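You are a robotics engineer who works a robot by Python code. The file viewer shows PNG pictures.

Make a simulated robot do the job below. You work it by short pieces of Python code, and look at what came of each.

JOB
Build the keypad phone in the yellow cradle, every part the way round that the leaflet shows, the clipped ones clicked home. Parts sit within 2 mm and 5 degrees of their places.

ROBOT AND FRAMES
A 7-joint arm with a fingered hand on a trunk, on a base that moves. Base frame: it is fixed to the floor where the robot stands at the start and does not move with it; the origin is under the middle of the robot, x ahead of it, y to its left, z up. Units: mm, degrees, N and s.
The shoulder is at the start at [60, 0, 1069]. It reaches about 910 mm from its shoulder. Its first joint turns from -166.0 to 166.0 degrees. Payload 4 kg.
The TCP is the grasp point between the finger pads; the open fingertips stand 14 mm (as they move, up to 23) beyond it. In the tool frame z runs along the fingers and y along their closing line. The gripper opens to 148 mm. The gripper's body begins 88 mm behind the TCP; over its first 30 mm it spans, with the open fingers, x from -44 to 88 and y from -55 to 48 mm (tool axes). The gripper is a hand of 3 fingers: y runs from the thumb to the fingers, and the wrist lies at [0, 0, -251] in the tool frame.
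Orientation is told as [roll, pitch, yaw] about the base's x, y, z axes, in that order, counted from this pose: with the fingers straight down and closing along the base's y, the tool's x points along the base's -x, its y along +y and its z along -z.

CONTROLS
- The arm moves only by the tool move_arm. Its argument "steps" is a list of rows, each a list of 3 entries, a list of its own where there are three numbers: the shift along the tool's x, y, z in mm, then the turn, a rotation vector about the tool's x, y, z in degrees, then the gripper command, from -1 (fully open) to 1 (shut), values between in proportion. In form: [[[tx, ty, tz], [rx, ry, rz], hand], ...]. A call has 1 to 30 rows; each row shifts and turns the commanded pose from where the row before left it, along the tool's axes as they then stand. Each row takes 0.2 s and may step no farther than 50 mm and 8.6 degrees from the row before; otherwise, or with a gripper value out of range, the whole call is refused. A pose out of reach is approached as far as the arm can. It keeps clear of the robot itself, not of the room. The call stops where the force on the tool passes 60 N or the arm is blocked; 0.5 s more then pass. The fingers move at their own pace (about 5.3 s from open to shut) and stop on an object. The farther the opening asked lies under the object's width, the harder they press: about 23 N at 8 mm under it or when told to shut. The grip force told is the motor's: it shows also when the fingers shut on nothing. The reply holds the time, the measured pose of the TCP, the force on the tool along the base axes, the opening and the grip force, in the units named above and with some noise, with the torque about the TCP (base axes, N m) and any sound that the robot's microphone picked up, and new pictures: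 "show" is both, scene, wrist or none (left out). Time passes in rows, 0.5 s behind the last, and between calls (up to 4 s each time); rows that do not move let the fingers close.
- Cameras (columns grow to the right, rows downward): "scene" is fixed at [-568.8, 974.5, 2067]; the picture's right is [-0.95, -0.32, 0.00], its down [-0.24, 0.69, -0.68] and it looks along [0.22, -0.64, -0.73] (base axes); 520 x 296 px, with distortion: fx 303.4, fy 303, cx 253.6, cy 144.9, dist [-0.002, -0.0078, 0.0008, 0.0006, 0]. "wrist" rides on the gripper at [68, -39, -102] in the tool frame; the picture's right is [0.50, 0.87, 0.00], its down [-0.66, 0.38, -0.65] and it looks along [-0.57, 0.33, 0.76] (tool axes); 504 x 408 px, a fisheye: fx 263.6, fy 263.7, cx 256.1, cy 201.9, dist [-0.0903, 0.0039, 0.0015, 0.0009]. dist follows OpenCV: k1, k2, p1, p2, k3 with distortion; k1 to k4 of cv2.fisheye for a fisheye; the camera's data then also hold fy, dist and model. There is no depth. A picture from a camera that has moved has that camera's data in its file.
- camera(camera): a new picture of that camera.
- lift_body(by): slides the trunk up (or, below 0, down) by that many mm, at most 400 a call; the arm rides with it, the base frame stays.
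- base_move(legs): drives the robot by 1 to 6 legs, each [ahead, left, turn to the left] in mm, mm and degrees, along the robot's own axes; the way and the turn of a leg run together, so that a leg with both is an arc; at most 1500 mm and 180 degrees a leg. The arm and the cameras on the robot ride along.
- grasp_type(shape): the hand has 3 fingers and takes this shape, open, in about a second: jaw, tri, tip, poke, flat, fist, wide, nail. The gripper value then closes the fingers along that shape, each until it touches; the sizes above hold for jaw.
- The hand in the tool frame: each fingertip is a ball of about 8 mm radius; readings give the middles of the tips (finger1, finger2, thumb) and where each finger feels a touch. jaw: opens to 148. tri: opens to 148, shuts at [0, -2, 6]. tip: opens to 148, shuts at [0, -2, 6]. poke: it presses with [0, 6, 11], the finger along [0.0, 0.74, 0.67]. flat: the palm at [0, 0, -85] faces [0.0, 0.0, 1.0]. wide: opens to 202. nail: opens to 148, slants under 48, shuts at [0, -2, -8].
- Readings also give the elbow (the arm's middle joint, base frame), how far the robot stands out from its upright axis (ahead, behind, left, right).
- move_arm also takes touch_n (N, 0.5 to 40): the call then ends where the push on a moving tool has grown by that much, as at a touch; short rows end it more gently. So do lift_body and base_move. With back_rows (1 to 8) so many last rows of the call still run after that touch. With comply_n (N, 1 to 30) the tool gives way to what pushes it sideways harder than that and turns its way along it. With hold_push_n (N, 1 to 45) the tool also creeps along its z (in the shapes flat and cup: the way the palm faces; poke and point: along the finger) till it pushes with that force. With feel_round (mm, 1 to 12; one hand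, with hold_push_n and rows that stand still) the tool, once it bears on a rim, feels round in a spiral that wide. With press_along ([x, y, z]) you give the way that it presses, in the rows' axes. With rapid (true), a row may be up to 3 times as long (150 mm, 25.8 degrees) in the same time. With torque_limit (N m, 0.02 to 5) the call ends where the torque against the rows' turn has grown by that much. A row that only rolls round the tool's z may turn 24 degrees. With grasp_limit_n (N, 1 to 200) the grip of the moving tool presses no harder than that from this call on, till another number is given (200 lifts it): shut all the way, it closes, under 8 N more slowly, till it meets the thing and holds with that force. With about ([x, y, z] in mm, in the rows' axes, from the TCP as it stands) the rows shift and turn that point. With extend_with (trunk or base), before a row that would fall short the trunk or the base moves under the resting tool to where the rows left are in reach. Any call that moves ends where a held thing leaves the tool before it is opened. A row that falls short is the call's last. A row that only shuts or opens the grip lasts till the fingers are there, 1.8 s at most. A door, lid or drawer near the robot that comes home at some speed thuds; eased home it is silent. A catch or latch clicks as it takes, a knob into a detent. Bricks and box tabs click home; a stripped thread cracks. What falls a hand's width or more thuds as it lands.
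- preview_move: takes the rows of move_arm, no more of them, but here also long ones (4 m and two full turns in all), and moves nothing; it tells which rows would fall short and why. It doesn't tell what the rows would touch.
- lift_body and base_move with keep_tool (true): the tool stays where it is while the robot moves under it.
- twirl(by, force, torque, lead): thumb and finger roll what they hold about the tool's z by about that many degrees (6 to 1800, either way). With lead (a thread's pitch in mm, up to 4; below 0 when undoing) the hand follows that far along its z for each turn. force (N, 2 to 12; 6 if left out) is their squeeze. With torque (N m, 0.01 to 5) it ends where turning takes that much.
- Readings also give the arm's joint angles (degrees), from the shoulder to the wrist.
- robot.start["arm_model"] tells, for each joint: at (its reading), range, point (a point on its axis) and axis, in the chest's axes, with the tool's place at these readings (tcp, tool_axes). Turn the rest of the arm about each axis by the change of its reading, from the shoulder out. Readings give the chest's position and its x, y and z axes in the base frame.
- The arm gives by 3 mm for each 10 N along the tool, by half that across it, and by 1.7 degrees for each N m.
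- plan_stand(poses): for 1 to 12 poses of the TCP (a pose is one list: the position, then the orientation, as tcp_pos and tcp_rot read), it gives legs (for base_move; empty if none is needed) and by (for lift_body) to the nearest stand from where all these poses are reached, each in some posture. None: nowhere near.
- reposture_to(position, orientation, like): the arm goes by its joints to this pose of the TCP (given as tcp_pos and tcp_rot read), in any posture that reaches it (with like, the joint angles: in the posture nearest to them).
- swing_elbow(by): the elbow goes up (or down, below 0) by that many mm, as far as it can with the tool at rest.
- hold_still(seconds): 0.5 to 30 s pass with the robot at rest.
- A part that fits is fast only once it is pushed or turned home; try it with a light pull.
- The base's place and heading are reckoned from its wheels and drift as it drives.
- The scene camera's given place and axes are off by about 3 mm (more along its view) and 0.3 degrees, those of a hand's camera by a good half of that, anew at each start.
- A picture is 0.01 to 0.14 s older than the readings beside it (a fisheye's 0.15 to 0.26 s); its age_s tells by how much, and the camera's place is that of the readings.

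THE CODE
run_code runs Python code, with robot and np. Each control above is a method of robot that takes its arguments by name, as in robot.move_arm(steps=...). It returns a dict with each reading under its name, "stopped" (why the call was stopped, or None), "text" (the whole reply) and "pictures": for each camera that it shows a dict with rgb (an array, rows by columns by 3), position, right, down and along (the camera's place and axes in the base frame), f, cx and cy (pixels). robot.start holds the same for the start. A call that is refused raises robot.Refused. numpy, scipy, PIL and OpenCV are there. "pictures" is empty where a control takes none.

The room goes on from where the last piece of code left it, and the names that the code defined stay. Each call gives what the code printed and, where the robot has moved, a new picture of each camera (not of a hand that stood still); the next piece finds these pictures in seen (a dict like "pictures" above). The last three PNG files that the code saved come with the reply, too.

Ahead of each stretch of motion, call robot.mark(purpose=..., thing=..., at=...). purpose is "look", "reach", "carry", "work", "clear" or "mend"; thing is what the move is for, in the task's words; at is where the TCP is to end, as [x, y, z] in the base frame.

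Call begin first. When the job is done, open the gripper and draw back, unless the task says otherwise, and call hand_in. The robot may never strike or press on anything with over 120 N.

Request:
begin()

```text
The code runs in /workdir/runs/start0.
time_s: 0.0
tcp_pos: [326.1, -131.7, 1050.6]
tcp_rot: [0.0, -0.1, 0.0]
wrist_force: [0.6, -0.1, 0.3]
wrist_torque: [-0.01, 0.02, 0.0]
width: 147.8
grip_force: 0.1
shape: jaw
fingertips: [[70.7, 40.6, 5.4], [-71.3, 41.2, 6.3], [0.4, -82.3, 5.7]]
joint angles: [-38.7, -15.9, -55.7, 123.5, -14.3, 66.3, -100.1]
elbow: [21.9, -69.7, 1397.0]
trunk travel left (down, up): [-504.0, 86.0]
robot x, y, heading: [0.4, 3.4, 0.0]
stands out: [409.0, 285.0, 342.0, 261.0]
chest position: [-0.5, 0.3, 1067.0]
chest axes: [[1.0, 0.0, 0.0], [0.0, 1.0, 0.0], [0.0, 0.0, 1.0]]
at 0 s; pictures: scene, wrist
```

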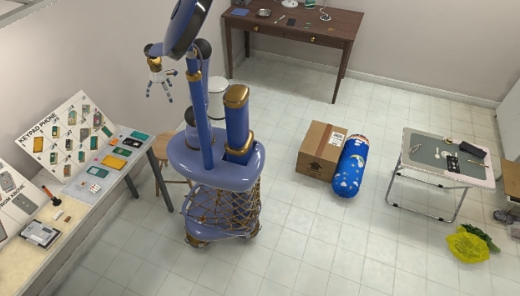

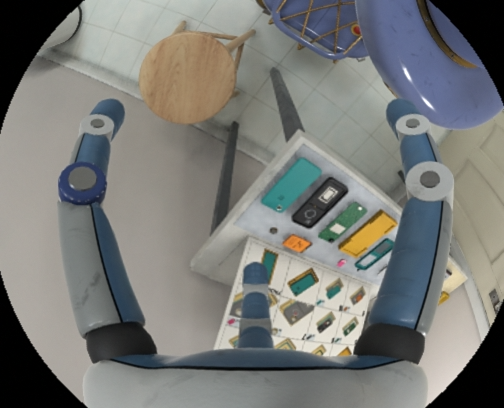

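```python
from PIL import Image
import cv2, json
S=robot.start
for k,v in S.items():
    if k!='pictures': print(k, v if k!='text' else '')
for n,p in S['pictures'].items():
    print(n,{k:v for k,v in p.items() if k!='rgb'})
def save(img,name,scale=1,crop=None):
    im=Image.fromarray(np.asarray(img).astype(np.uint8))
    if crop: im=im.crop(crop)
    im=im.resize((int(im.width*scale),int(im.height*scale)),Image.LANCZOS)
    im.save(name)
save(S['pictures']['scene']['rgb'],'a.png',6,(0,80,180,260))
save(S['pictures']['wrist']['rgb'],'b.png',4,(180,120,470,370))
```

```text
stopped None
text 
time_s 0.0
tcp_pos [326.1, -131.7, 1050.6]
tcp_rot [0.0, -0.1, 0.0]
wrist_force [0.6, -0.1, 0.3]
wrist_torque [-0.01, 0.02, 0.0]
width 147.8
grip_force 0.1
shape jaw
fingertips [[70.7, 40.6, 5.4], [-71.3, 41.2, 6.3], [0.4, -82.3, 5.7]]
joint angles [-38.7, -15.9, -55.7, 123.5, -14.3, 66.3, -100.1]
elbow [21.9, -69.7, 1397.0]
trunk travel left (down, up) [-504.0, 86.0]
robot x, y, heading [0.4, 3.4, 0.0]
stands out [409.0, 285.0, 342.0, 261.0]
chest position [-0.5, 0.3, 1067.0]
chest axes [[1.0, 0.0, 0.0], [0.0, 1.0, 0.0], [0.0, 0.0, 1.0]]
arm_model {'at': [-38.65, -15.89, -55.66, 123.54, -14.3, 66.28, -100.09], 'range': [[-164.0, 164.0], [-84.0, 118.0], [-147.0, 147.0], [2.0, 147.0], [-164.0, 164.0], [-115.0, 115.0], [-172.0, 172.0]], 'point': [[60.0, 0.0, -161.7], [60.0, 0.0, 0.2], [38.4, -17.3, 97.3], [22.3, -68.8, 329.6], [128.0, -96.8, 320.3], [326.2, -132.1, 231.8], [326.2, -132.0, 161.8]], 'axis': [[0.0, 0.0, -1.0], [-0.6246, 0.7809, 0.0], [-0.2139, -0.1711, 0.9618], [0.2678, 0.9366, 0.2262], [0.9012, -0.1605, -0.4026], [0.1754, 0.9845, 0.0001], [-0.0004, 0.0002, -1.0]], 'slides': [False, False, False, False, False, False, False], 'tcp': [326.1, -132.0, -18.9], 'tool_axes': [[-1.0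, 0.0002, 0.0004], [0.0002, 1.0, 0.0002], [-0.0004, 0.0002, -1.0]]}
scene {'position': array([-568.8,  974.5, 2067. ]), 'right': array([-0.9467, -0.322 ,  0.    ]), 'down': array([-0.2358,  0.6934, -0.6809]), 'along': array([ 0.2192, -0.6446, -0.7324]), 'f': 303.4, 'cx': 253.6, 'cy': 144.9, 'fy': 303.0, 'dist': array([-0.002 , -0.0078,  0.0008,  0.0006,  0.    ]), 'model': 'radial', 'age_s': 0.019}
wrist {'position': array([ 258.1, -171. , 1151.9]), 'right': array([-0.4997,  0.8662, -0.001 ]), 'down': array([0.6553, 0.3788, 0.6535]), 'along': array([ 0.5665,  0.3259, -0.7569]), 'f': 263.6, 'cx': 256.1, 'cy': 201.9, 'fy': 263.7, 'dist': array([-0.0903,  0.0039,  0.0015,  0.0009]), 'model': 'fisheye', 'age_s': 0.213}
at 0 s; pictures: a.png, b.png
```

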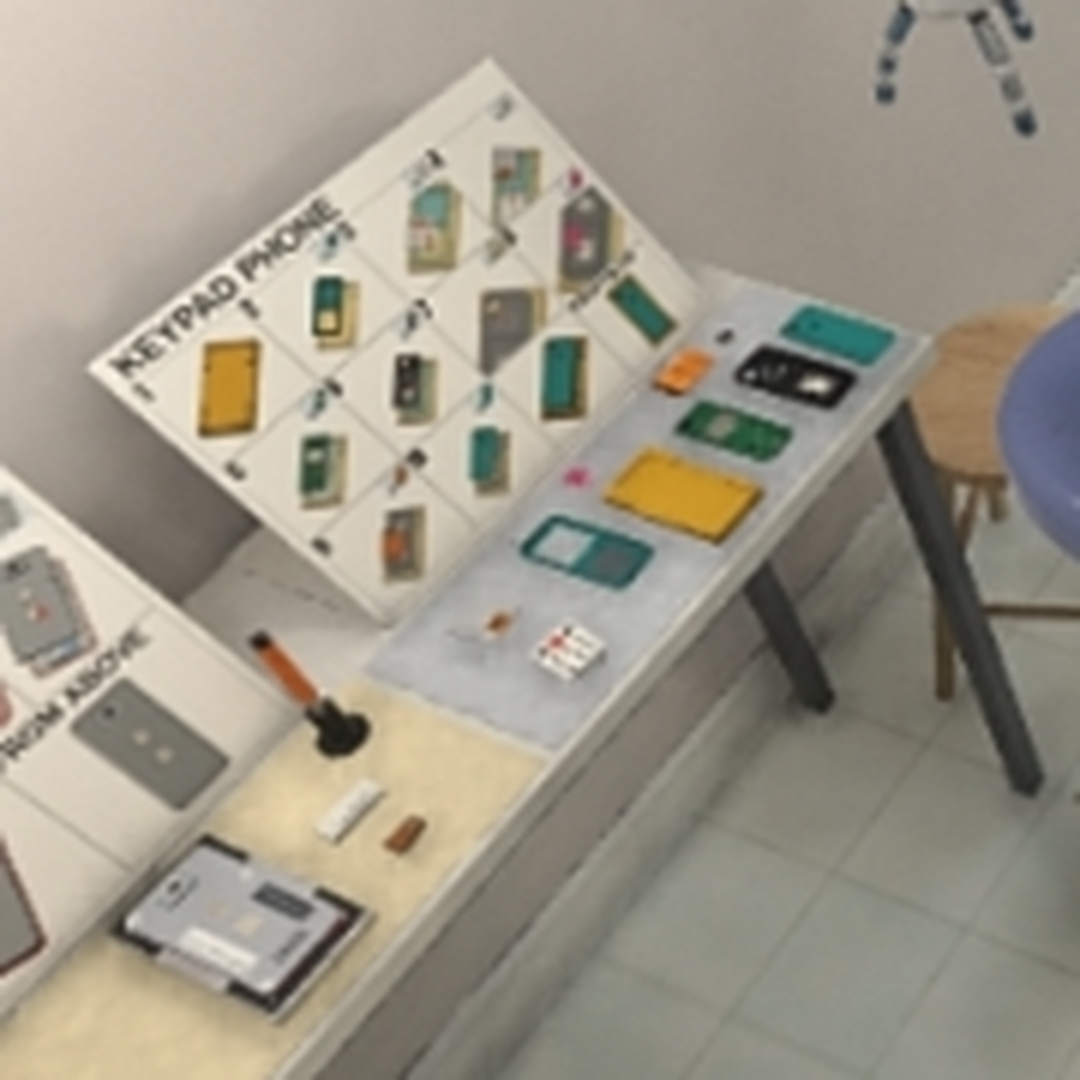

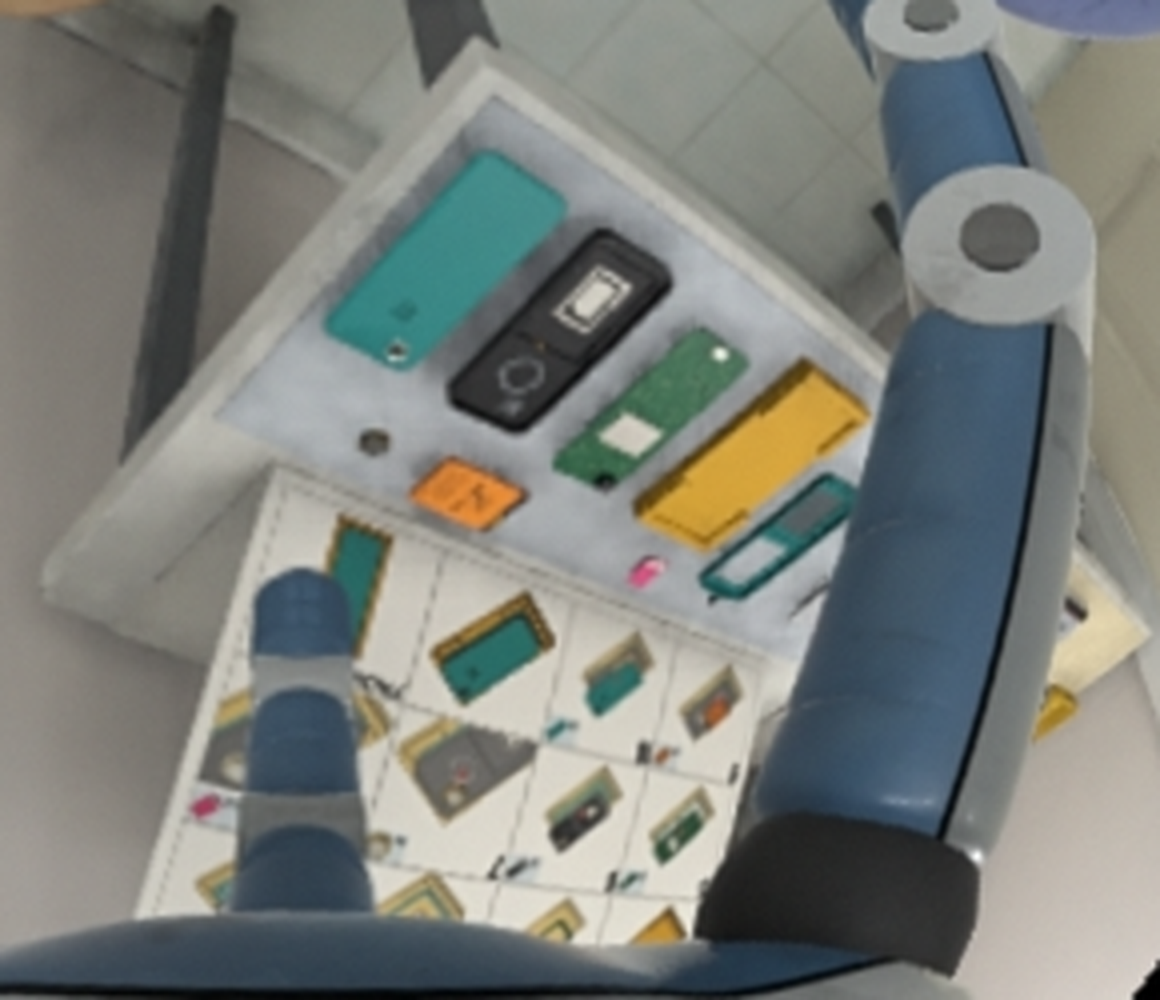

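```python
lib = r'''
import numpy as np, cv2, pickle
from PIL import Image, ImageDraw
from scipy.spatial.transform import Rotation as Rot
def save(img,name,scale=1,crop=None):
    im=Image.fromarray(np.clip(np.asarray(img),0,255).astype(np.uint8))
    if crop: im=im.crop(crop)
    if scale!=1: im=im.resize((int(im.width*scale),int(im.height*scale)),Image.LANCZOS)
    im.save(name)
def KK(p): return np.array([[p['f'],0,p['cx']],[0,p['fy'],p['cy']],[0,0,1.]])
def RC(p):
    M=np.array([p['right'],p['down'],p['along']],float)
    U,_,Vt=np.linalg.svd(M); return U@Vt
def ray(p,uv):
    uv=np.asarray(uv,float).reshape(-1,1,2)
    if p['model']=='fisheye':
        x=(uv[:,0,0]-p['cx'])/p['f']; y=(uv[:,0,1]-p['cy'])/p['fy']
        td=np.hypot(x,y); k=p['dist']; t=td.copy()
        for i in range(20):
            f=t*(1+k[0]*t**2+k[1]*t**4+k[2]*t**6+k[3]*t**8)-td
            df=1+3*k[0]*t**2+5*k[1]*t**4+7*k[2]*t**6+9*k[3]*t**8
            t=t-f/df
        s=np.sin(t)/np.maximum(td,1e-12)
        d=np.stack([x*s,y*s,np.cos(t)],1)
    else:
        n=cv2.undistortPoints(uv,KK(p),np.asarray(p['dist'],float))[:,0]
        d=np.c_[n,np.ones(len(n))]; d/=np.linalg.norm(d,axis=1)[:,None]
    return d@RC(p)
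def proj(p,X):
    X=np.asarray(X,float); sh=X.shape[:-1]
    c=(X.reshape(-1,3)-np.asarray(p['position']))@RC(p).T
    if p['model']=='fisheye':
        r=np.hypot(c[:,0],c[:,1]); t=np.arctan2(r,c[:,2]); k=p['dist']
        td=t*(1+k[0]*t**2+k[1]*t**4+k[2]*t**6+k[3]*t**8)
        s=td/np.maximum(r,1e-12)
        uv=np.stack([c[:,0]*s*p['f']+p['cx'],c[:,1]*s*p['fy']+p['cy']],1)
    else:
        x=c[:,0]/c[:,2]; y=c[:,1]/c[:,2]; k1,k2,p1,p2,k3=p['dist']; r2=x*x+y*y
        g=1+k1*r2+k2*r2**2+k3*r2**3
        uv=np.stack([(x*g+2*p1*x*y+p2*(r2+2*x*x))*p['f']+p['cx'],(y*g+p1*(r2+2*y*y)+2*p2*x*y)*p['fy']+p['cy']],1)
    return uv.reshape(sh+(2,))
def onz(p,uv,z):
    d=ray(p,uv); o=np.asarray(p['position'])
    return o+d*((z-o[2])/d[:,2])[:,None]
def tri(obs):
    A=np.zeros((3,3)); b=np.zeros(3); L=[]
    for p,uv in obs:
        d=ray(p,uv)[0]; M=np.eye(3)-np.outer(d,d); A+=M; b+=M@p['position']; L.append((M,p['position']))
    X=np.linalg.solve(A,b)
    return X,[round(float(np.linalg.norm(M@(X-o))),2) for M,o in L]
def rect(p,O,ex,ey,w,h,s,img=None):
    # picture of the plane: column along ex, row along ey, s px per mm
    u,v=np.meshgrid((np.arange(int(w*s)))/s,(np.arange(int(h*s)))/s)
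    X=np.asarray(O,float)+u[...,None]*np.asarray(ex,float)+v[...,None]*np.asarray(ey,float)
    uv=proj(p,X).astype(np.float32)
    im=p['rgb'] if img is None else img
    return cv2.remap(np.asarray(im,np.float32),uv[...,0],uv[...,1],cv2.INTER_CUBIC)
def top(p,x0,x1,y0,y1,z,s,grid=10,img=None):
    # top view: up = +x, left = +y
    im=rect(p,[x1,y1,z],[0,-1,0],[-1,0,0],y1-y0,x1-x0,s,img)
    im=Image.fromarray(np.clip(im,0,255).astype(np.uint8))
    if grid:
        d=ImageDraw.Draw(im)
        for x in np.arange(np.ceil(x0/grid)*grid,x1,grid):
            r=(x1-x)*s; d.line([(0,r),(8,r)],fill=(255,0,0)); d.text((10,r-5),'%d'%x,fill=(255,0,0))
            for y in np.arange(np.ceil(y0/grid)*grid,y1,grid):
                c=(y1-y)*s; d.line([(c-1,r),(c+1,r)],fill=(255,0,0)); d.line([(c,r-1),(c,r+1)],fill=(255,0,0))
        for y in np.arange(np.ceil(y0/grid)*grid,y1,grid):
            c=(y1-y)*s; d.line([(c,0),(c,8)],fill=(255,0,0)); d.text((c-8,10),'%d'%y,fill=(255,0,0))
    return np.asarray(im)
R0=np.diag([-1.,1,-1])
def Rtool(rpy): return Rot.from_euler('xyz',rpy,degrees=True).as_matrix()@R0
def rpy_of(R): return Rot.from_matrix(R@R0.T).as_euler('xyz',degrees=True)
'''
open('lib.py','w').write(lib); exec(lib)
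def shot(cam='wrist',n=6):
    ps=[robot.camera(camera=cam) for i in range(n)]
    ims=[q['pictures'][cam] for q in ps]
    p=dict(ims[-1]); p['rgb']=np.mean([q['rgb'].astype(np.float32) for q in ims],0)
    for k in ['position','right','down','along']: p[k]=np.mean([q[k] for q in ims],0)
    p['all']=ims; p['r']=ps[-1]
    return p
sc0=shot('scene',10); w0=shot('wrist',6)
print(w0['r']['text']); print([q['position'] for q in w0['all']]); print(w0['r'].keys())
def a(u,v): return ((u+.5)/6-.5,(v+.5)/6-.5+80)
def b(u,v): return ((u+.5)/4-.5+180,(v+.5)/4-.5+120)
for n,pa,pb in [('spk',(724,337),(374,441)),('sim',(577,477),(647,572)),('bat',(684,371),(468,494)),('matc',(920,337),(494,96)),('leafc',(708,300),(277,465)),('cr',(685,494),(752,456))]:
    print(n,tri([(sc0,a(*pa)),(w0,b(*pb))]))
save(sc0['rgb'],'a.png',8,(10,80,160,215))
```

```text
taken
[array([ 258.1, -171. , 1151.9]), array([ 258.1, -171. , 1151.9]), array([ 258.1, -171. , 1151.9]), array([ 258.1, -171. , 1151.9]), array([ 258.1, -171. , 1151.9]), array([ 258.1, -171. , 1151.9])]
dict_keys(['stopped', 'text', 'taken', 'pictures'])
spk (array([569.40817604,  45.20678462, 802.61349286]), [3.25, 3.25])
sim (array([580.93113202, 244.91363539, 810.17503691]), [3.29, 3.29])
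bat (array([570.54693896, 102.641383  , 811.71702659]), [2.66, 2.66])
matc (array([386.09542899, -16.25315653, 804.50393011]), [3.76, 3.76])
leafc (array([608.1641002 ,  11.3135695 , 806.84747996]), [6.02, 6.02])
cr (array([477.60093252, 228.64347255, 808.24091615]), [3.16, 3.16])
at 0 s; pictures: a.png
```

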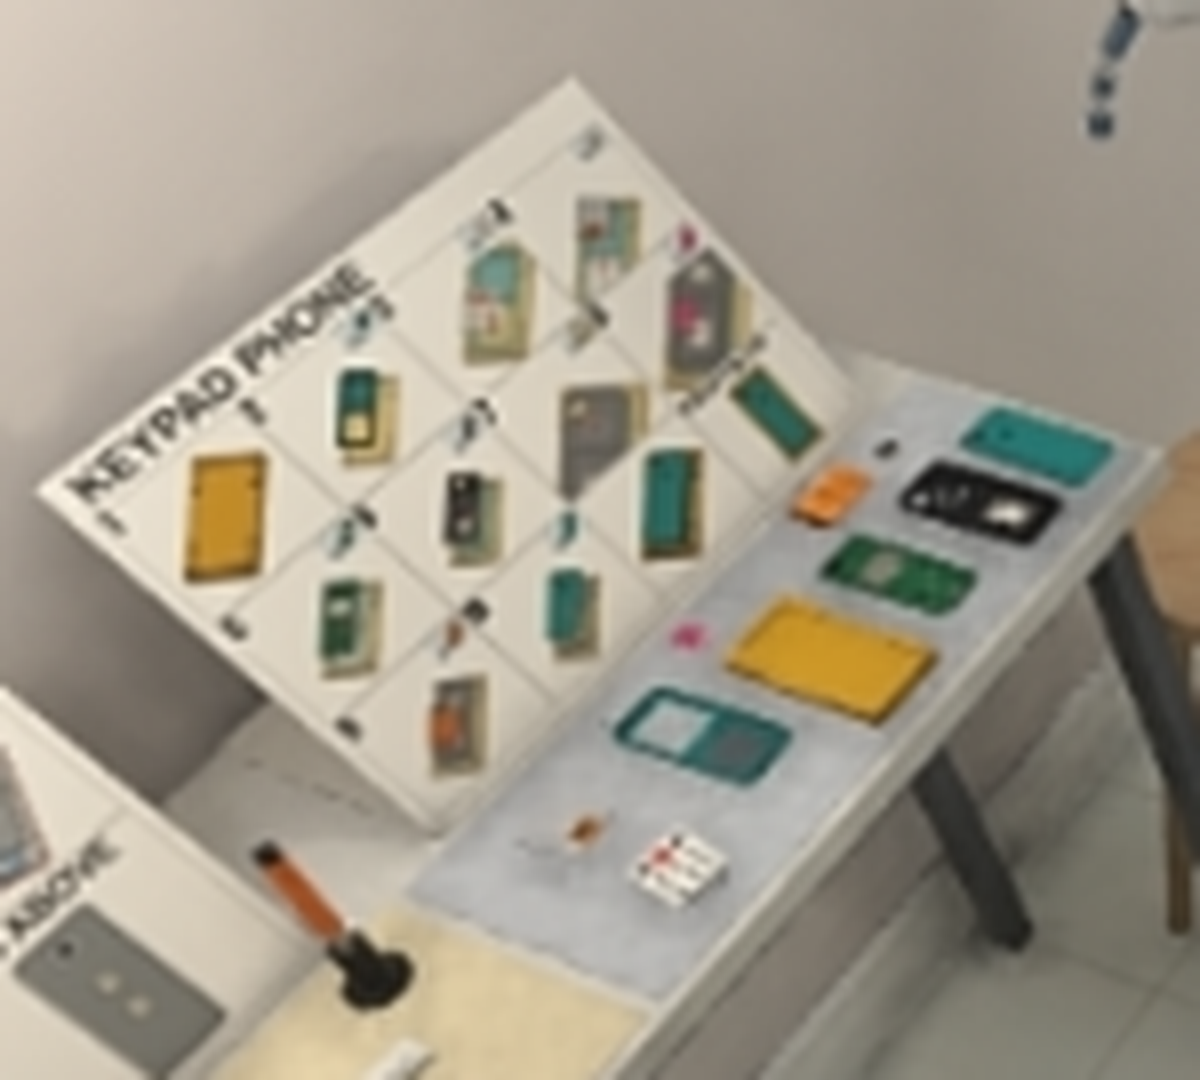

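```python
save(top(sc0,340,700,-60,640,805,2,50),'a.png')
save(top(w0,340,700,-60,640,805,2,50),'b.png')
def a8(u,v): return ((u+.5)/8-.5+10,(v+.5)/8-.5+80)
bl=onz(sc0,a8(432,835),805)[0]; br=onz(sc0,a8(865,400),805)[0]
print(bl,br)
for uv,base in [((36,490),bl),((574,76),br)]:
    d=ray(sc0,a8(*uv))[0]; o=sc0['position']
    e=(br-bl)/np.linalg.norm(br-bl)
    t=((base-o)@e)/(d@e); print(o+t*d)
```

```text
[637.10570345 431.36085287 805.        ] [617.67802597   6.16661557 805.        ]
[ 773.94371658  425.10854615 1070.92482309]
[ 7.57439880e+02 -2.19285240e-01  1.06441665e+03]
at 0 s; pictures: a.png, b.png
```

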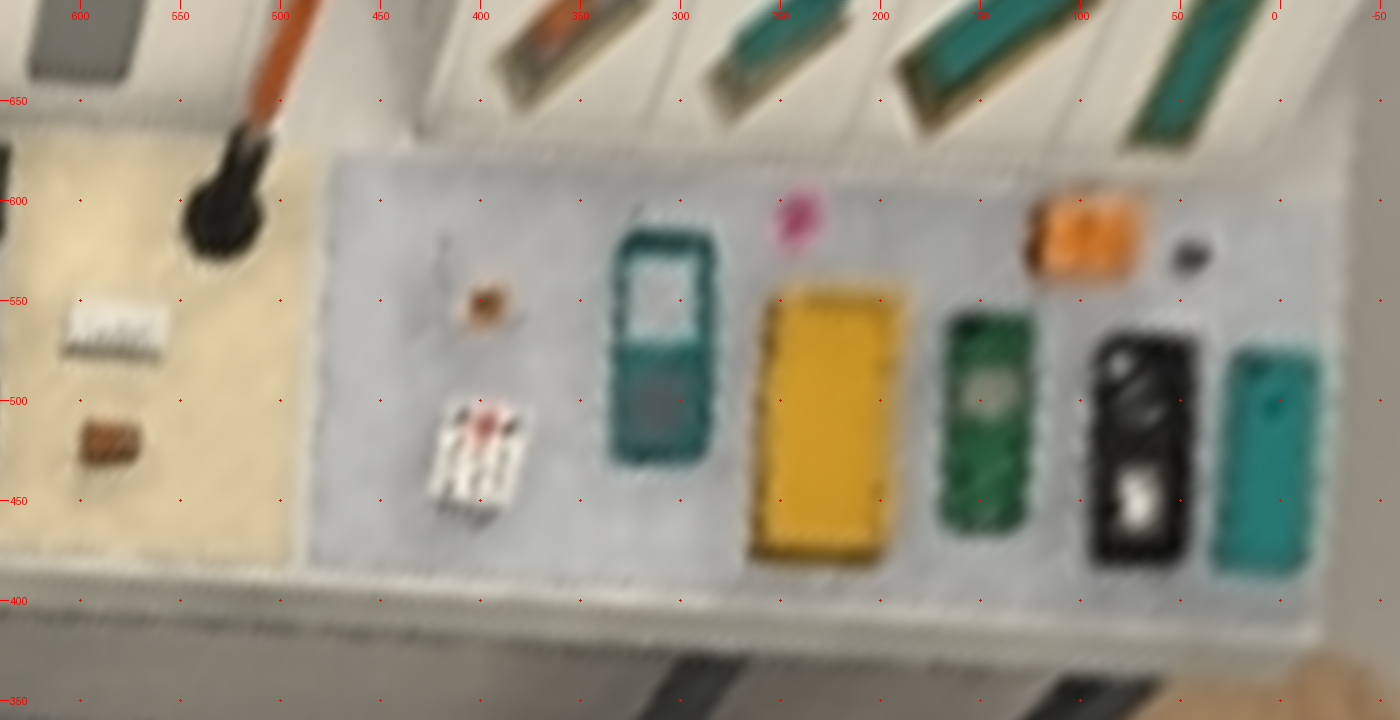

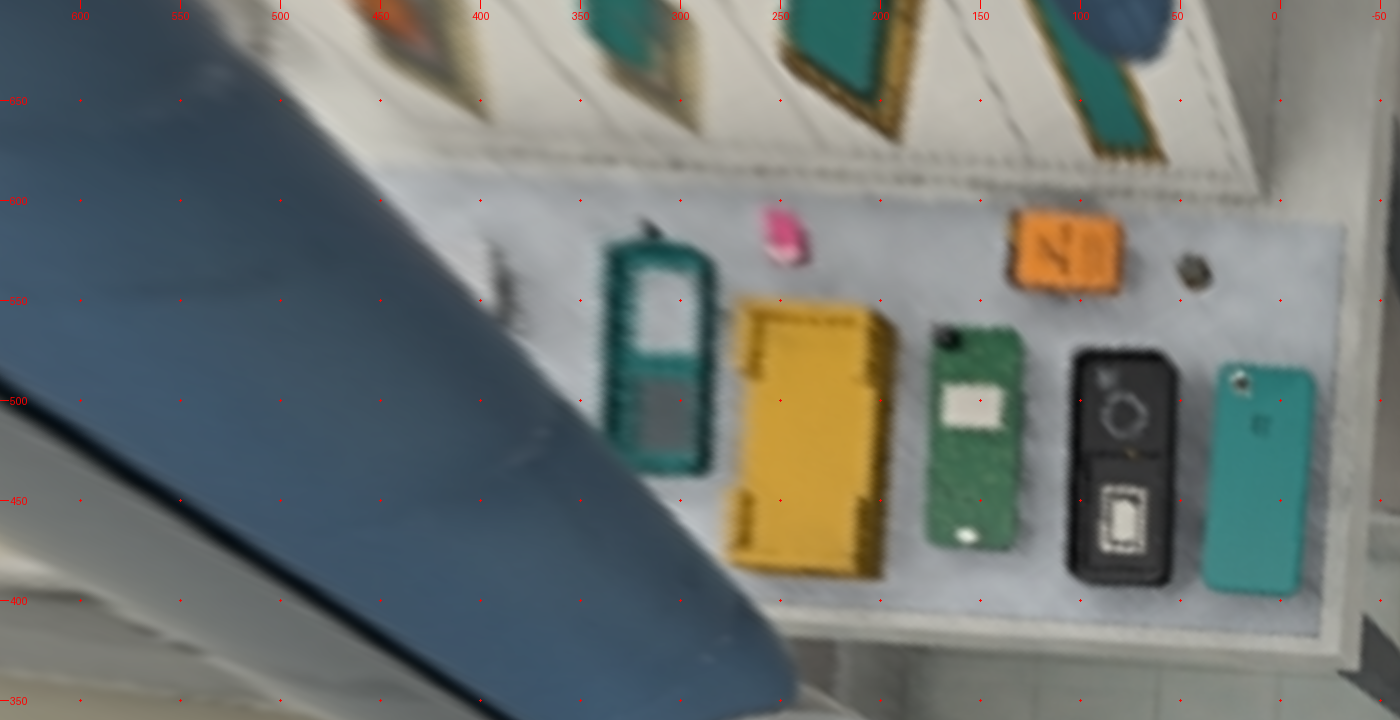

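```python
lib2=r'''
from scipy.spatial.transform import Slerp
ST={}
def upd(r):
    ST['r']=r; ST['p']=np.array(r['tcp_pos'],float); ST['R']=Rtool(r['tcp_rot']); return r
def brief(r):
    skip=('pictures','text','chest axes','chest position','stands out','robot x, y, heading','trunk travel left (down, up)','elbow')
    print('; '.join('%s=%s'%(k,v) for k,v in r.items() if k not in skip))
def rows_from(poses,p0,R0_,hands):
    rows=[]; p=np.array(p0,float); R=R0_
    for (q,Q),h in zip(poses,hands):
        rows.append([(R.T@(q-p)).tolist(),Rot.from_matrix(R.T@Q).as_rotvec(degrees=True).tolist(),float(np.clip(h,-1,1))]); p=np.array(q,float); R=Q
    return rows
def curve(pts,rad=40):
    pts=[np.array(q,float) for q in pts]; out=[pts[0]]
    for i in range(1,len(pts)-1):
        a,b,c=pts[i-1],pts[i],pts[i+1]
        la,lc=np.linalg.norm(a-b),np.linalg.norm(c-b)
        if la<1e-6 or lc<1e-6: continue
        A=b+(a-b)/la*min(rad,la*0.5); C=b+(c-b)/lc*min(rad,lc*0.5)
        for t in np.linspace(0,1,15): out.append((1-t)**2*A+2*t*(1-t)*b+t*t*C)
    out.append(pts[-1]); out=np.array(out)
    s=np.r_[0,np.cumsum(np.linalg.norm(np.diff(out,axis=0),axis=1)+1e-9)]
    return out,s
def plan(pts,R1=None,hand=None,v=35,w=7,rad=40,p0=None,Rs=None,turn=(0,1),nmin=2,hand_from=0.0):
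    p0=ST['p'] if p0 is None else np.array(p0,float); Rs=ST['R'] if Rs is None else Rs
    R1=Rs if R1 is None else R1
    h0=ST['h']; hand=h0 if hand is None else hand
    c,s=curve([p0]+list(pts),rad); L=s[-1]
    sl=Slerp([0,1],Rot.from_matrix([Rs,R1]))
    for n in range(nmin,31):
        k=np.arange(n)+.5; m=min(2.5,n/2); vel=np.minimum(1,np.minimum(k,n-k)/m)
        u=np.cumsum(vel)/vel.sum()
        P=np.stack([np.interp(u*L,s,c[:,j]) for j in range(3)],1)
        ur=np.clip((u-turn[0])/(turn[1]-turn[0]),0,1)
        Q=sl(ur).as_matrix()
        rows=rows_from(list(zip(P,Q)),p0,Rs,[hand if x>=hand_from else h0 for x in u])
        if max(np.linalg.norm(r[0]) for r in rows)<=v and max(np.linalg.norm(r[1]) for r in rows)<=w: break
    return rows
def run(rows,**kw):
    r=upd(robot.move_arm(steps=rows,**kw)); ST['h']=rows[-1][2]; brief(r); return r
def go(pts,R1=None,hand=None,kw={},**k):
    return run(plan(pts,R1,hand,**k),**kw)
CAMT=np.array([68.,-39,-102])
'''
open('lib2.py','w').write(lib2); exec(lib2)
upd(S); ST['h']=-1
# reading poses
nrm=np.array([-0.888,0.04,0.458])
def lookpose(yc,dist):
    c=np.array([692+(yc-215)*0.045,yc,925.])
    R=Rot.from_euler('z',-2.6,degrees=True).as_matrix()@Rot.from_euler('y',-30,degrees=True).as_matrix()@Rtool([0,0,-30])
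    cam=c+dist*nrm; p=cam-R@CAMT
    tips=[p+R@np.array(t) for t in S['fingertips']]
    print('cam',cam,'tcp',p,rpy_of(R),[ (np.round(t),round((t-c)@nrm)) for t in tips])
    return p,R
pL1,RL1=lookpose(108,225); pL2,RL2=lookpose(320,225)
rows=plan([pL1],RL1); print(len(rows), robot.preview_move(steps=rows)['text'])
poses=[list(pL1)+list(rpy_of(RL1)),list(pL2)+list(rpy_of(RL2)),[550,415,810,0,0,-10],[550,415,900,0,0,-10],[465,410,810,0,0,-10],[480,240,820,0,0,-3],[460,20,810,0,0,-3],[575,105,810,0,0,87],[575,105,810,0,0,-93],[550,415,810,0,0,80],[550,415,810,0,0,-100]]
print(robot.plan_stand(poses=[[float(x) for x in q] for q in poses]))
```

```text
cam [ 487.385  117.    1028.05 ] tcp [606.1399019  111.38213034 978.91027254] [ 16.10211375 -25.65890627 -36.29006753] [(array([577., 183., 954.]), 114), (array([ 681.,  108., 1015.]), 47), (array([570.,  42., 953.]), 114)]
cam [ 496.925  329.    1028.05 ] tcp [615.6799019  323.38213034 978.91027254] [ 16.10211375 -25.65890627 -36.29006753] [(array([586., 395., 954.]), 114), (array([ 690.,  320., 1015.]), 47), (array([579., 254., 953.]), 114)]
14 every row is in reach
fingertips at the last pose, as now bent (base frame): [[577.0, 183.0, 952.0], [680.0, 107.0, 1013.0], [570.0, 41.0, 952.0]]
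{'stopped': None, 'text': 'legs: [[75.0, 150.0, 0.0]]\nby: 0.0', 'legs': [[75.0, 150.0, 0.0]], 'by': 0.0, 'pictures': {}}
at 0 s; pictures: scene, wrist
```

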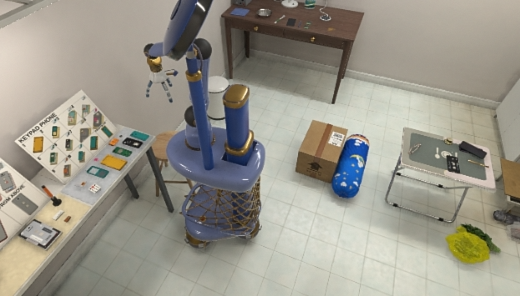

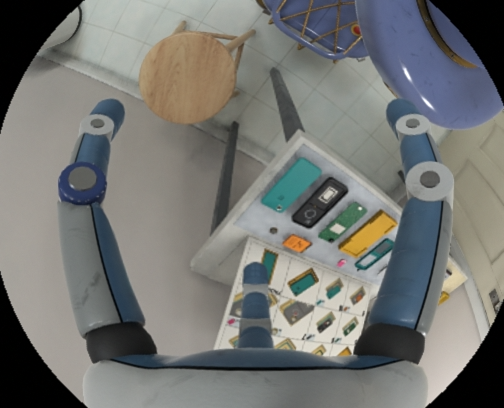

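```python
robot.mark(purpose='reach',thing='yellow cradle and phone parts',at=[326,108,1050])
r=upd(robot.base_move(legs=[[0,240,0]])); print(r['text'])
w1=shot('wrist',6); print(w1['position'])
save(top(w1,340,700,-60,520,805,2.4,50),'a.png')
```

```text
time_s: 2.1
tcp_pos: [327.7, 119.8, 1049.7]
tcp_rot: [-0.1, 0.0, -0.3]
wrist_force: [-0.5, -1.1, -1.6]
wrist_torque: [0.04, 0.0, 0.02]
width: 147.8
grip_force: 0.0
shape: jaw
fingertips: [[70.7, 40.6, 5.4], [-71.3, 41.2, 6.3], [0.4, -82.3, 5.7]]
joint angles: [-38.6, -15.9, -55.6, 123.5, -14.3, 66.3, -100.1]
elbow: [24.0, 181.0, 1399.3]
trunk travel left (down, up): [-504.0, 86.0]
robot x, y, heading: [-0.0, 252.8, -0.2]
stands out: [409.0, 285.0, 341.0, 296.0]
chest position: [1.1, 252.0, 1068.7]
chest axes: [[1.0, -0.0037, 0.0], [0.0037, 1.0, 0.0007], [0.0, -0.0007, 1.0]]
[ 258.3   79.3 1151. ]
at 2 s; pictures: scene, wrist, a.png
```

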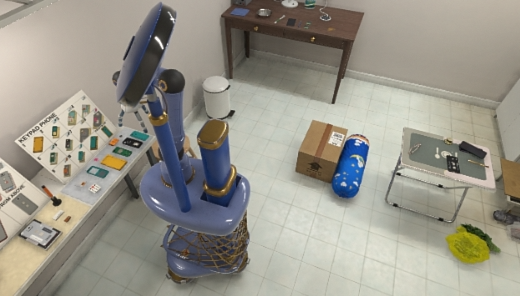

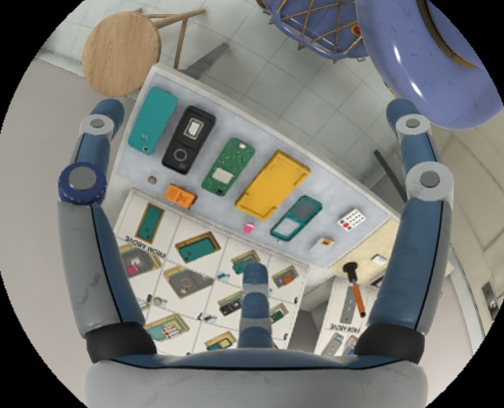

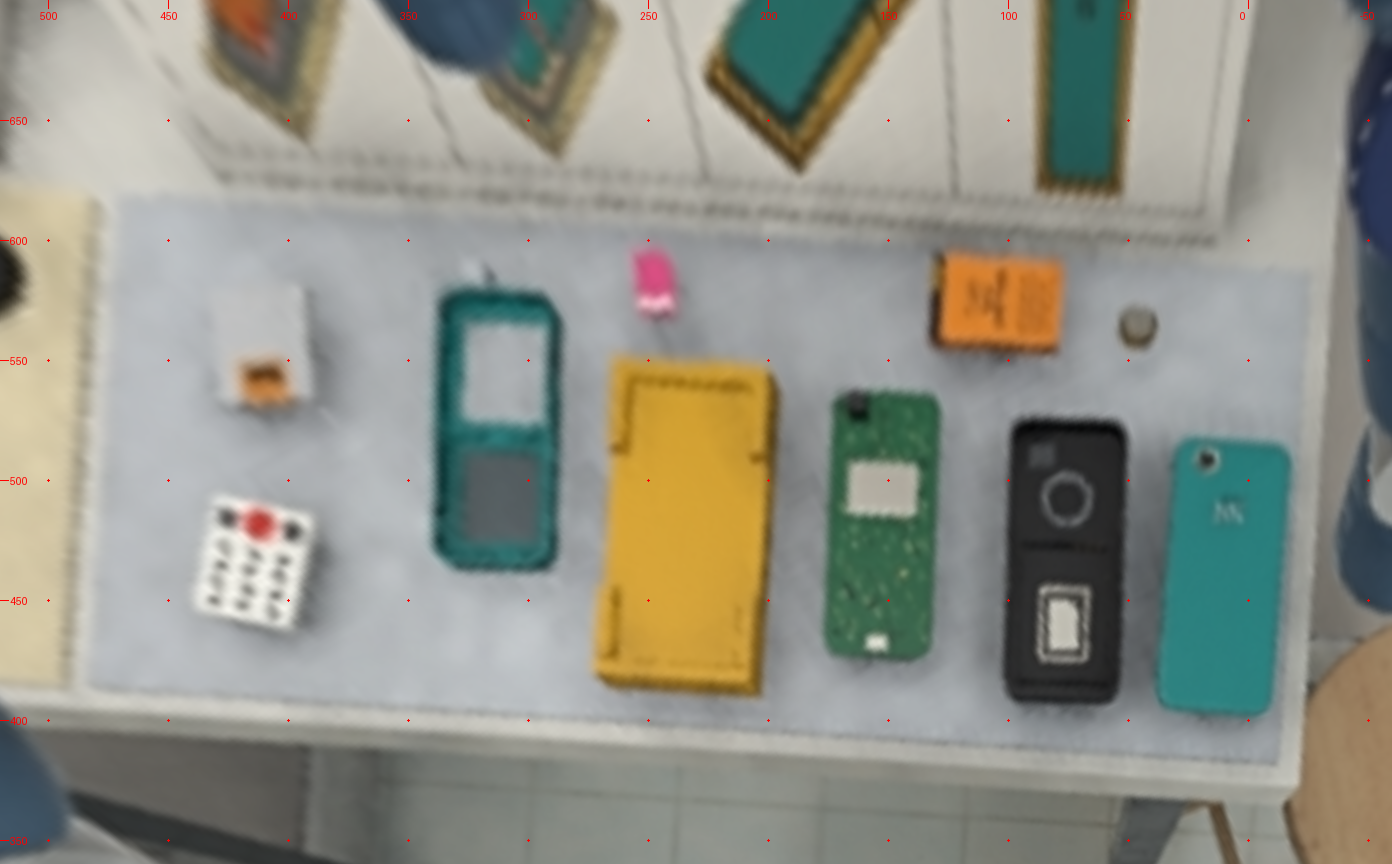

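```python
ex=np.array([-np.sin(np.radians(3.2)),-np.cos(np.radians(3.2)),0])
fw=np.array([np.cos(np.radians(3.2)),-np.sin(np.radians(3.2)),0])
def leafplane(tilt,off=0):
    up=fw*np.sin(np.radians(tilt))+np.array([0,0,1])*np.cos(np.radians(tilt))
    O=np.array([629.,435,805])+off*fw+up*300
    return O,ex,-up
ims=[]
for p in (w0,w1,sc0):
    ims.append(rect(p,*leafplane(27),440,305,1.6))
save(np.vstack([np.hstack(ims[:2]),np.hstack([ims[2],(ims[0]+ims[1])/2])]),'a.png')
```

```text
at 2 s; pictures: a.png
```

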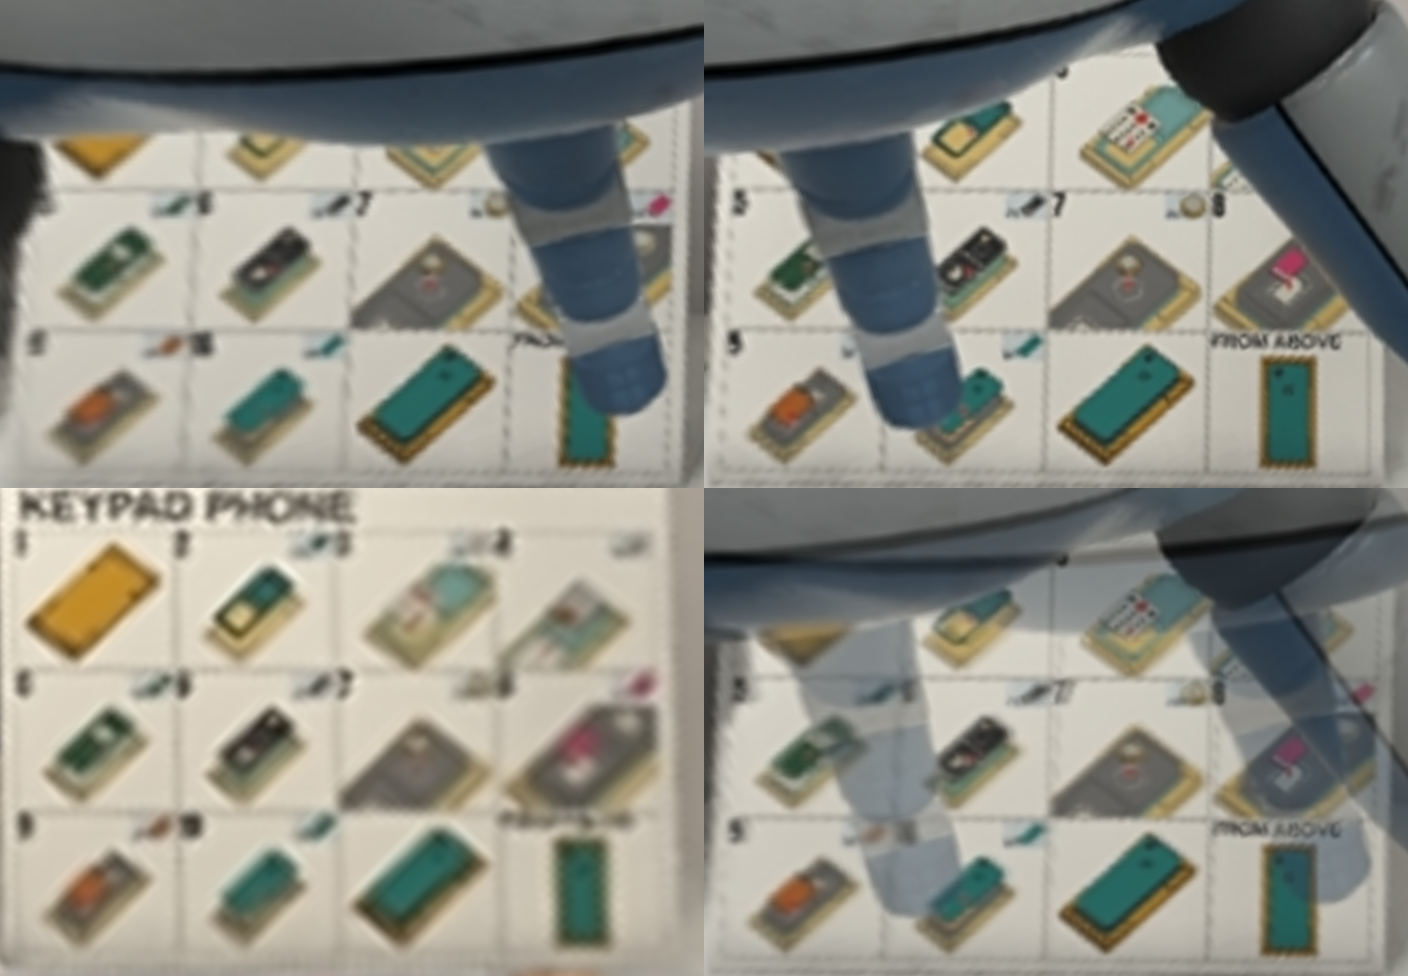

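```python
O_,ex_,dn_=leafplane(27); nrm=np.cross(ex_,dn_); nrm*=np.sign(nrm[2]); print(nrm)
def lookpose(u,v,dist,pitch=-30):
    c=O_+u*ex_+v*dn_
    R=Rot.from_euler('z',-3.2,degrees=True).as_matrix()@Rot.from_euler('y',pitch,degrees=True).as_matrix()@Rtool([0,0,-30])
    cam=c+dist*nrm; p=cam-R@CAMT
    tips=[p+R@np.array(t) for t in S['fingertips']]
    print('cam',cam,'tcp',p,rpy_of(R),[ (np.round(t),round((t-c)@nrm)) for t in tips])
    return p,R
pL1,RL1=lookpose(316,150,212)
robot.mark(purpose='look',thing='leaflet',at=pL1.round().tolist())
go([pL1],RL1)
L1=shot('wrist',6)
save(rect(L1,O_+205*ex_,ex_,dn_,220,305,4.5),'a.png')
```

```text
[-0.88961723  0.04973733  0.4539905 ]
cam [ 490.75394385  126.23566651 1034.89696457] tcp [609.44350522 119.37452918 985.75723712] [ 16.10211375 -25.65890627 -36.89006753] [(array([581., 192., 961.]), 102), (array([ 684.,  115., 1021.]), 34), (array([572.,  50., 960.]), 102)]
stopped=None; time_s=4.8; tcp_pos=[608.0, 117.1, 986.3]; tcp_rot=[16.1, -25.5, -36.8]; wrist_force=[-0.9, 0.2, -0.6]; wrist_torque=[0.01, 0.04, -0.02]; width=147.8; grip_force=0.1; shape=jaw; fingertips=[[70.7, 40.6, 5.4], [-71.3, 41.2, 6.3], [0.4, -82.3, 5.7]]; joint angles=[-21.6, 30.0, -49.4, 104.5, 56.0, 36.6, -116.2]; joints allow a turn about the tool's z of=[300.0, -150.0]
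at 5 s; pictures: scene, wrist, a.png
```

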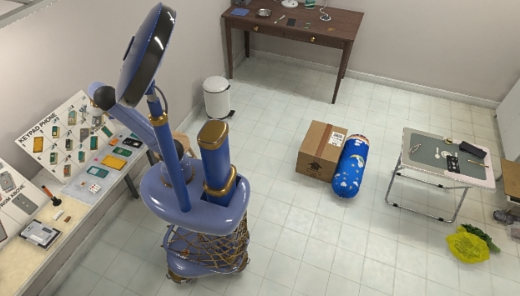

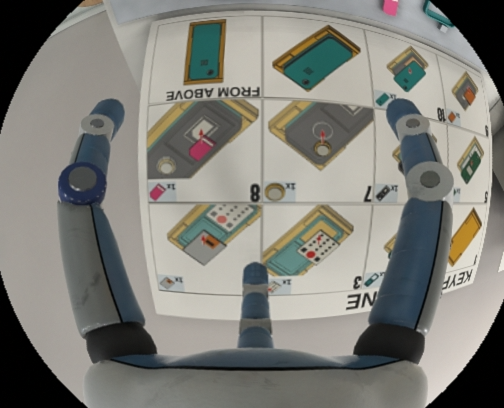

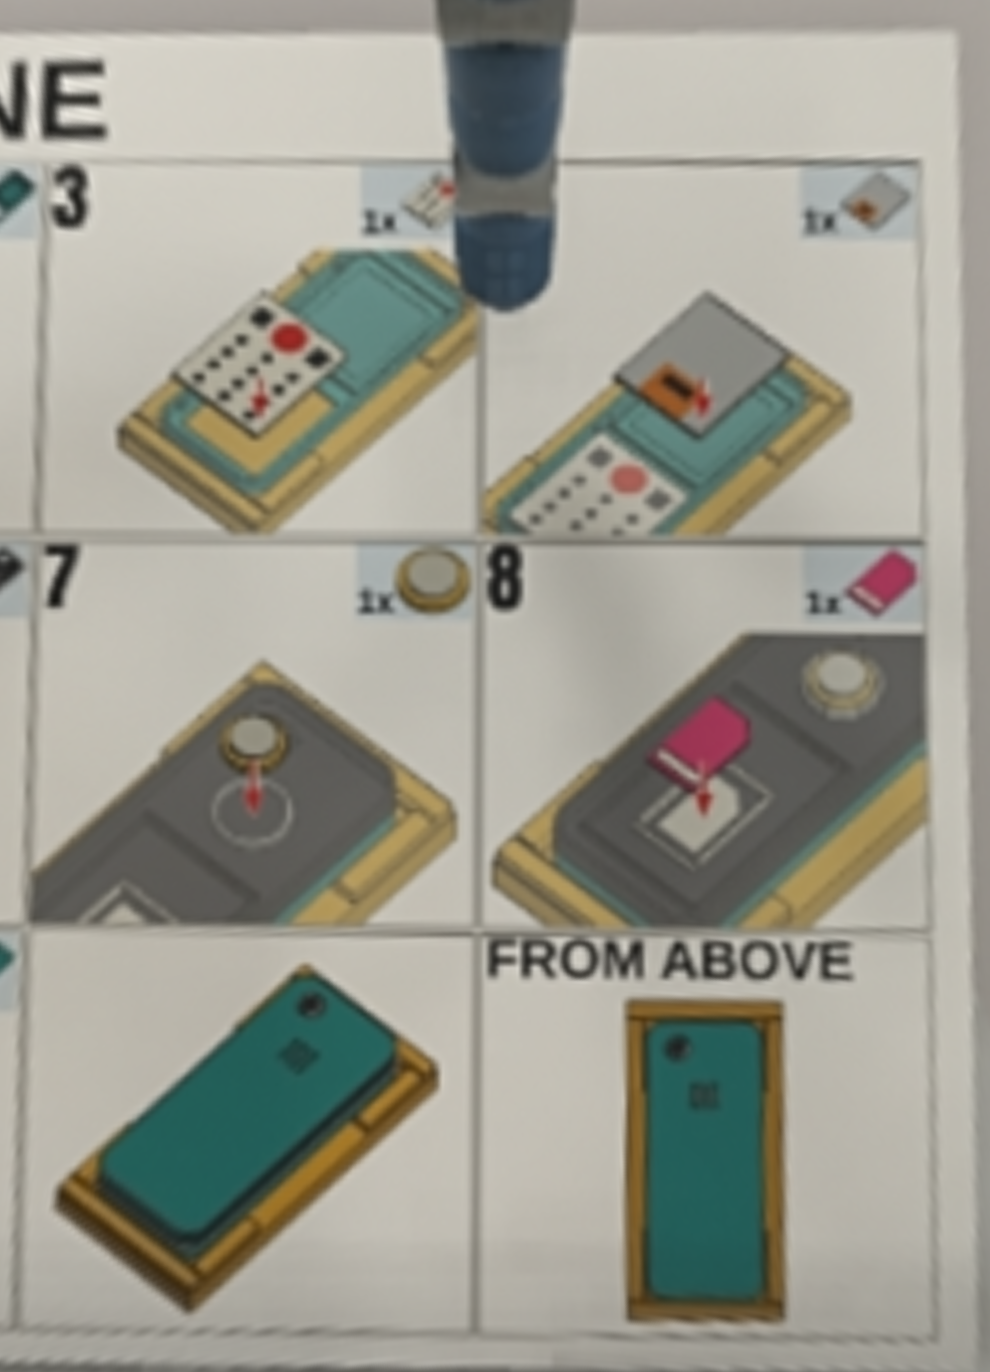

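```python
pL2,RL2=lookpose(105,190,205)
robot.mark(purpose='look',thing='leaflet',at=pL2.round().tolist())
go([pL2],RL2)
L2=shot('wrist',6)
save(rect(L2,O_+0*ex_,ex_,dn_,220,305,4.5),'a.png')
save(rect(L2,O_+5*ex_+200*dn_,ex_,dn_,115,100,10),'b.png')
```

```text
cam [490.62829718 337.57220379 996.07877011] tcp [609.31785856 330.71106646 946.93904265] [ 16.10211375 -25.65890627 -36.89006753] [(array([581., 403., 922.]), 95), (array([684., 327., 983.]), 27), (array([572., 262., 921.]), 95)]
stopped=None; time_s=6.8; tcp_pos=[610.2, 334.3, 945.2]; tcp_rot=[16.0, -25.7, -36.7]; wrist_force=[-0.5, 0.5, -0.7]; wrist_torque=[0.01, 0.01, -0.01]; width=147.8; grip_force=0.1; shape=jaw; fingertips=[[70.7, 40.6, 5.4], [-71.3, 41.2, 6.3], [0.4, -82.3, 5.7]]; joint angles=[-53.2, 36.0, -53.9, 108.7, 52.9, 25.9, -88.2]; joints allow a turn about the tool's z of=[270.0, -180.0]
at 7 s; pictures: scene, wrist, a.png, b.png
```

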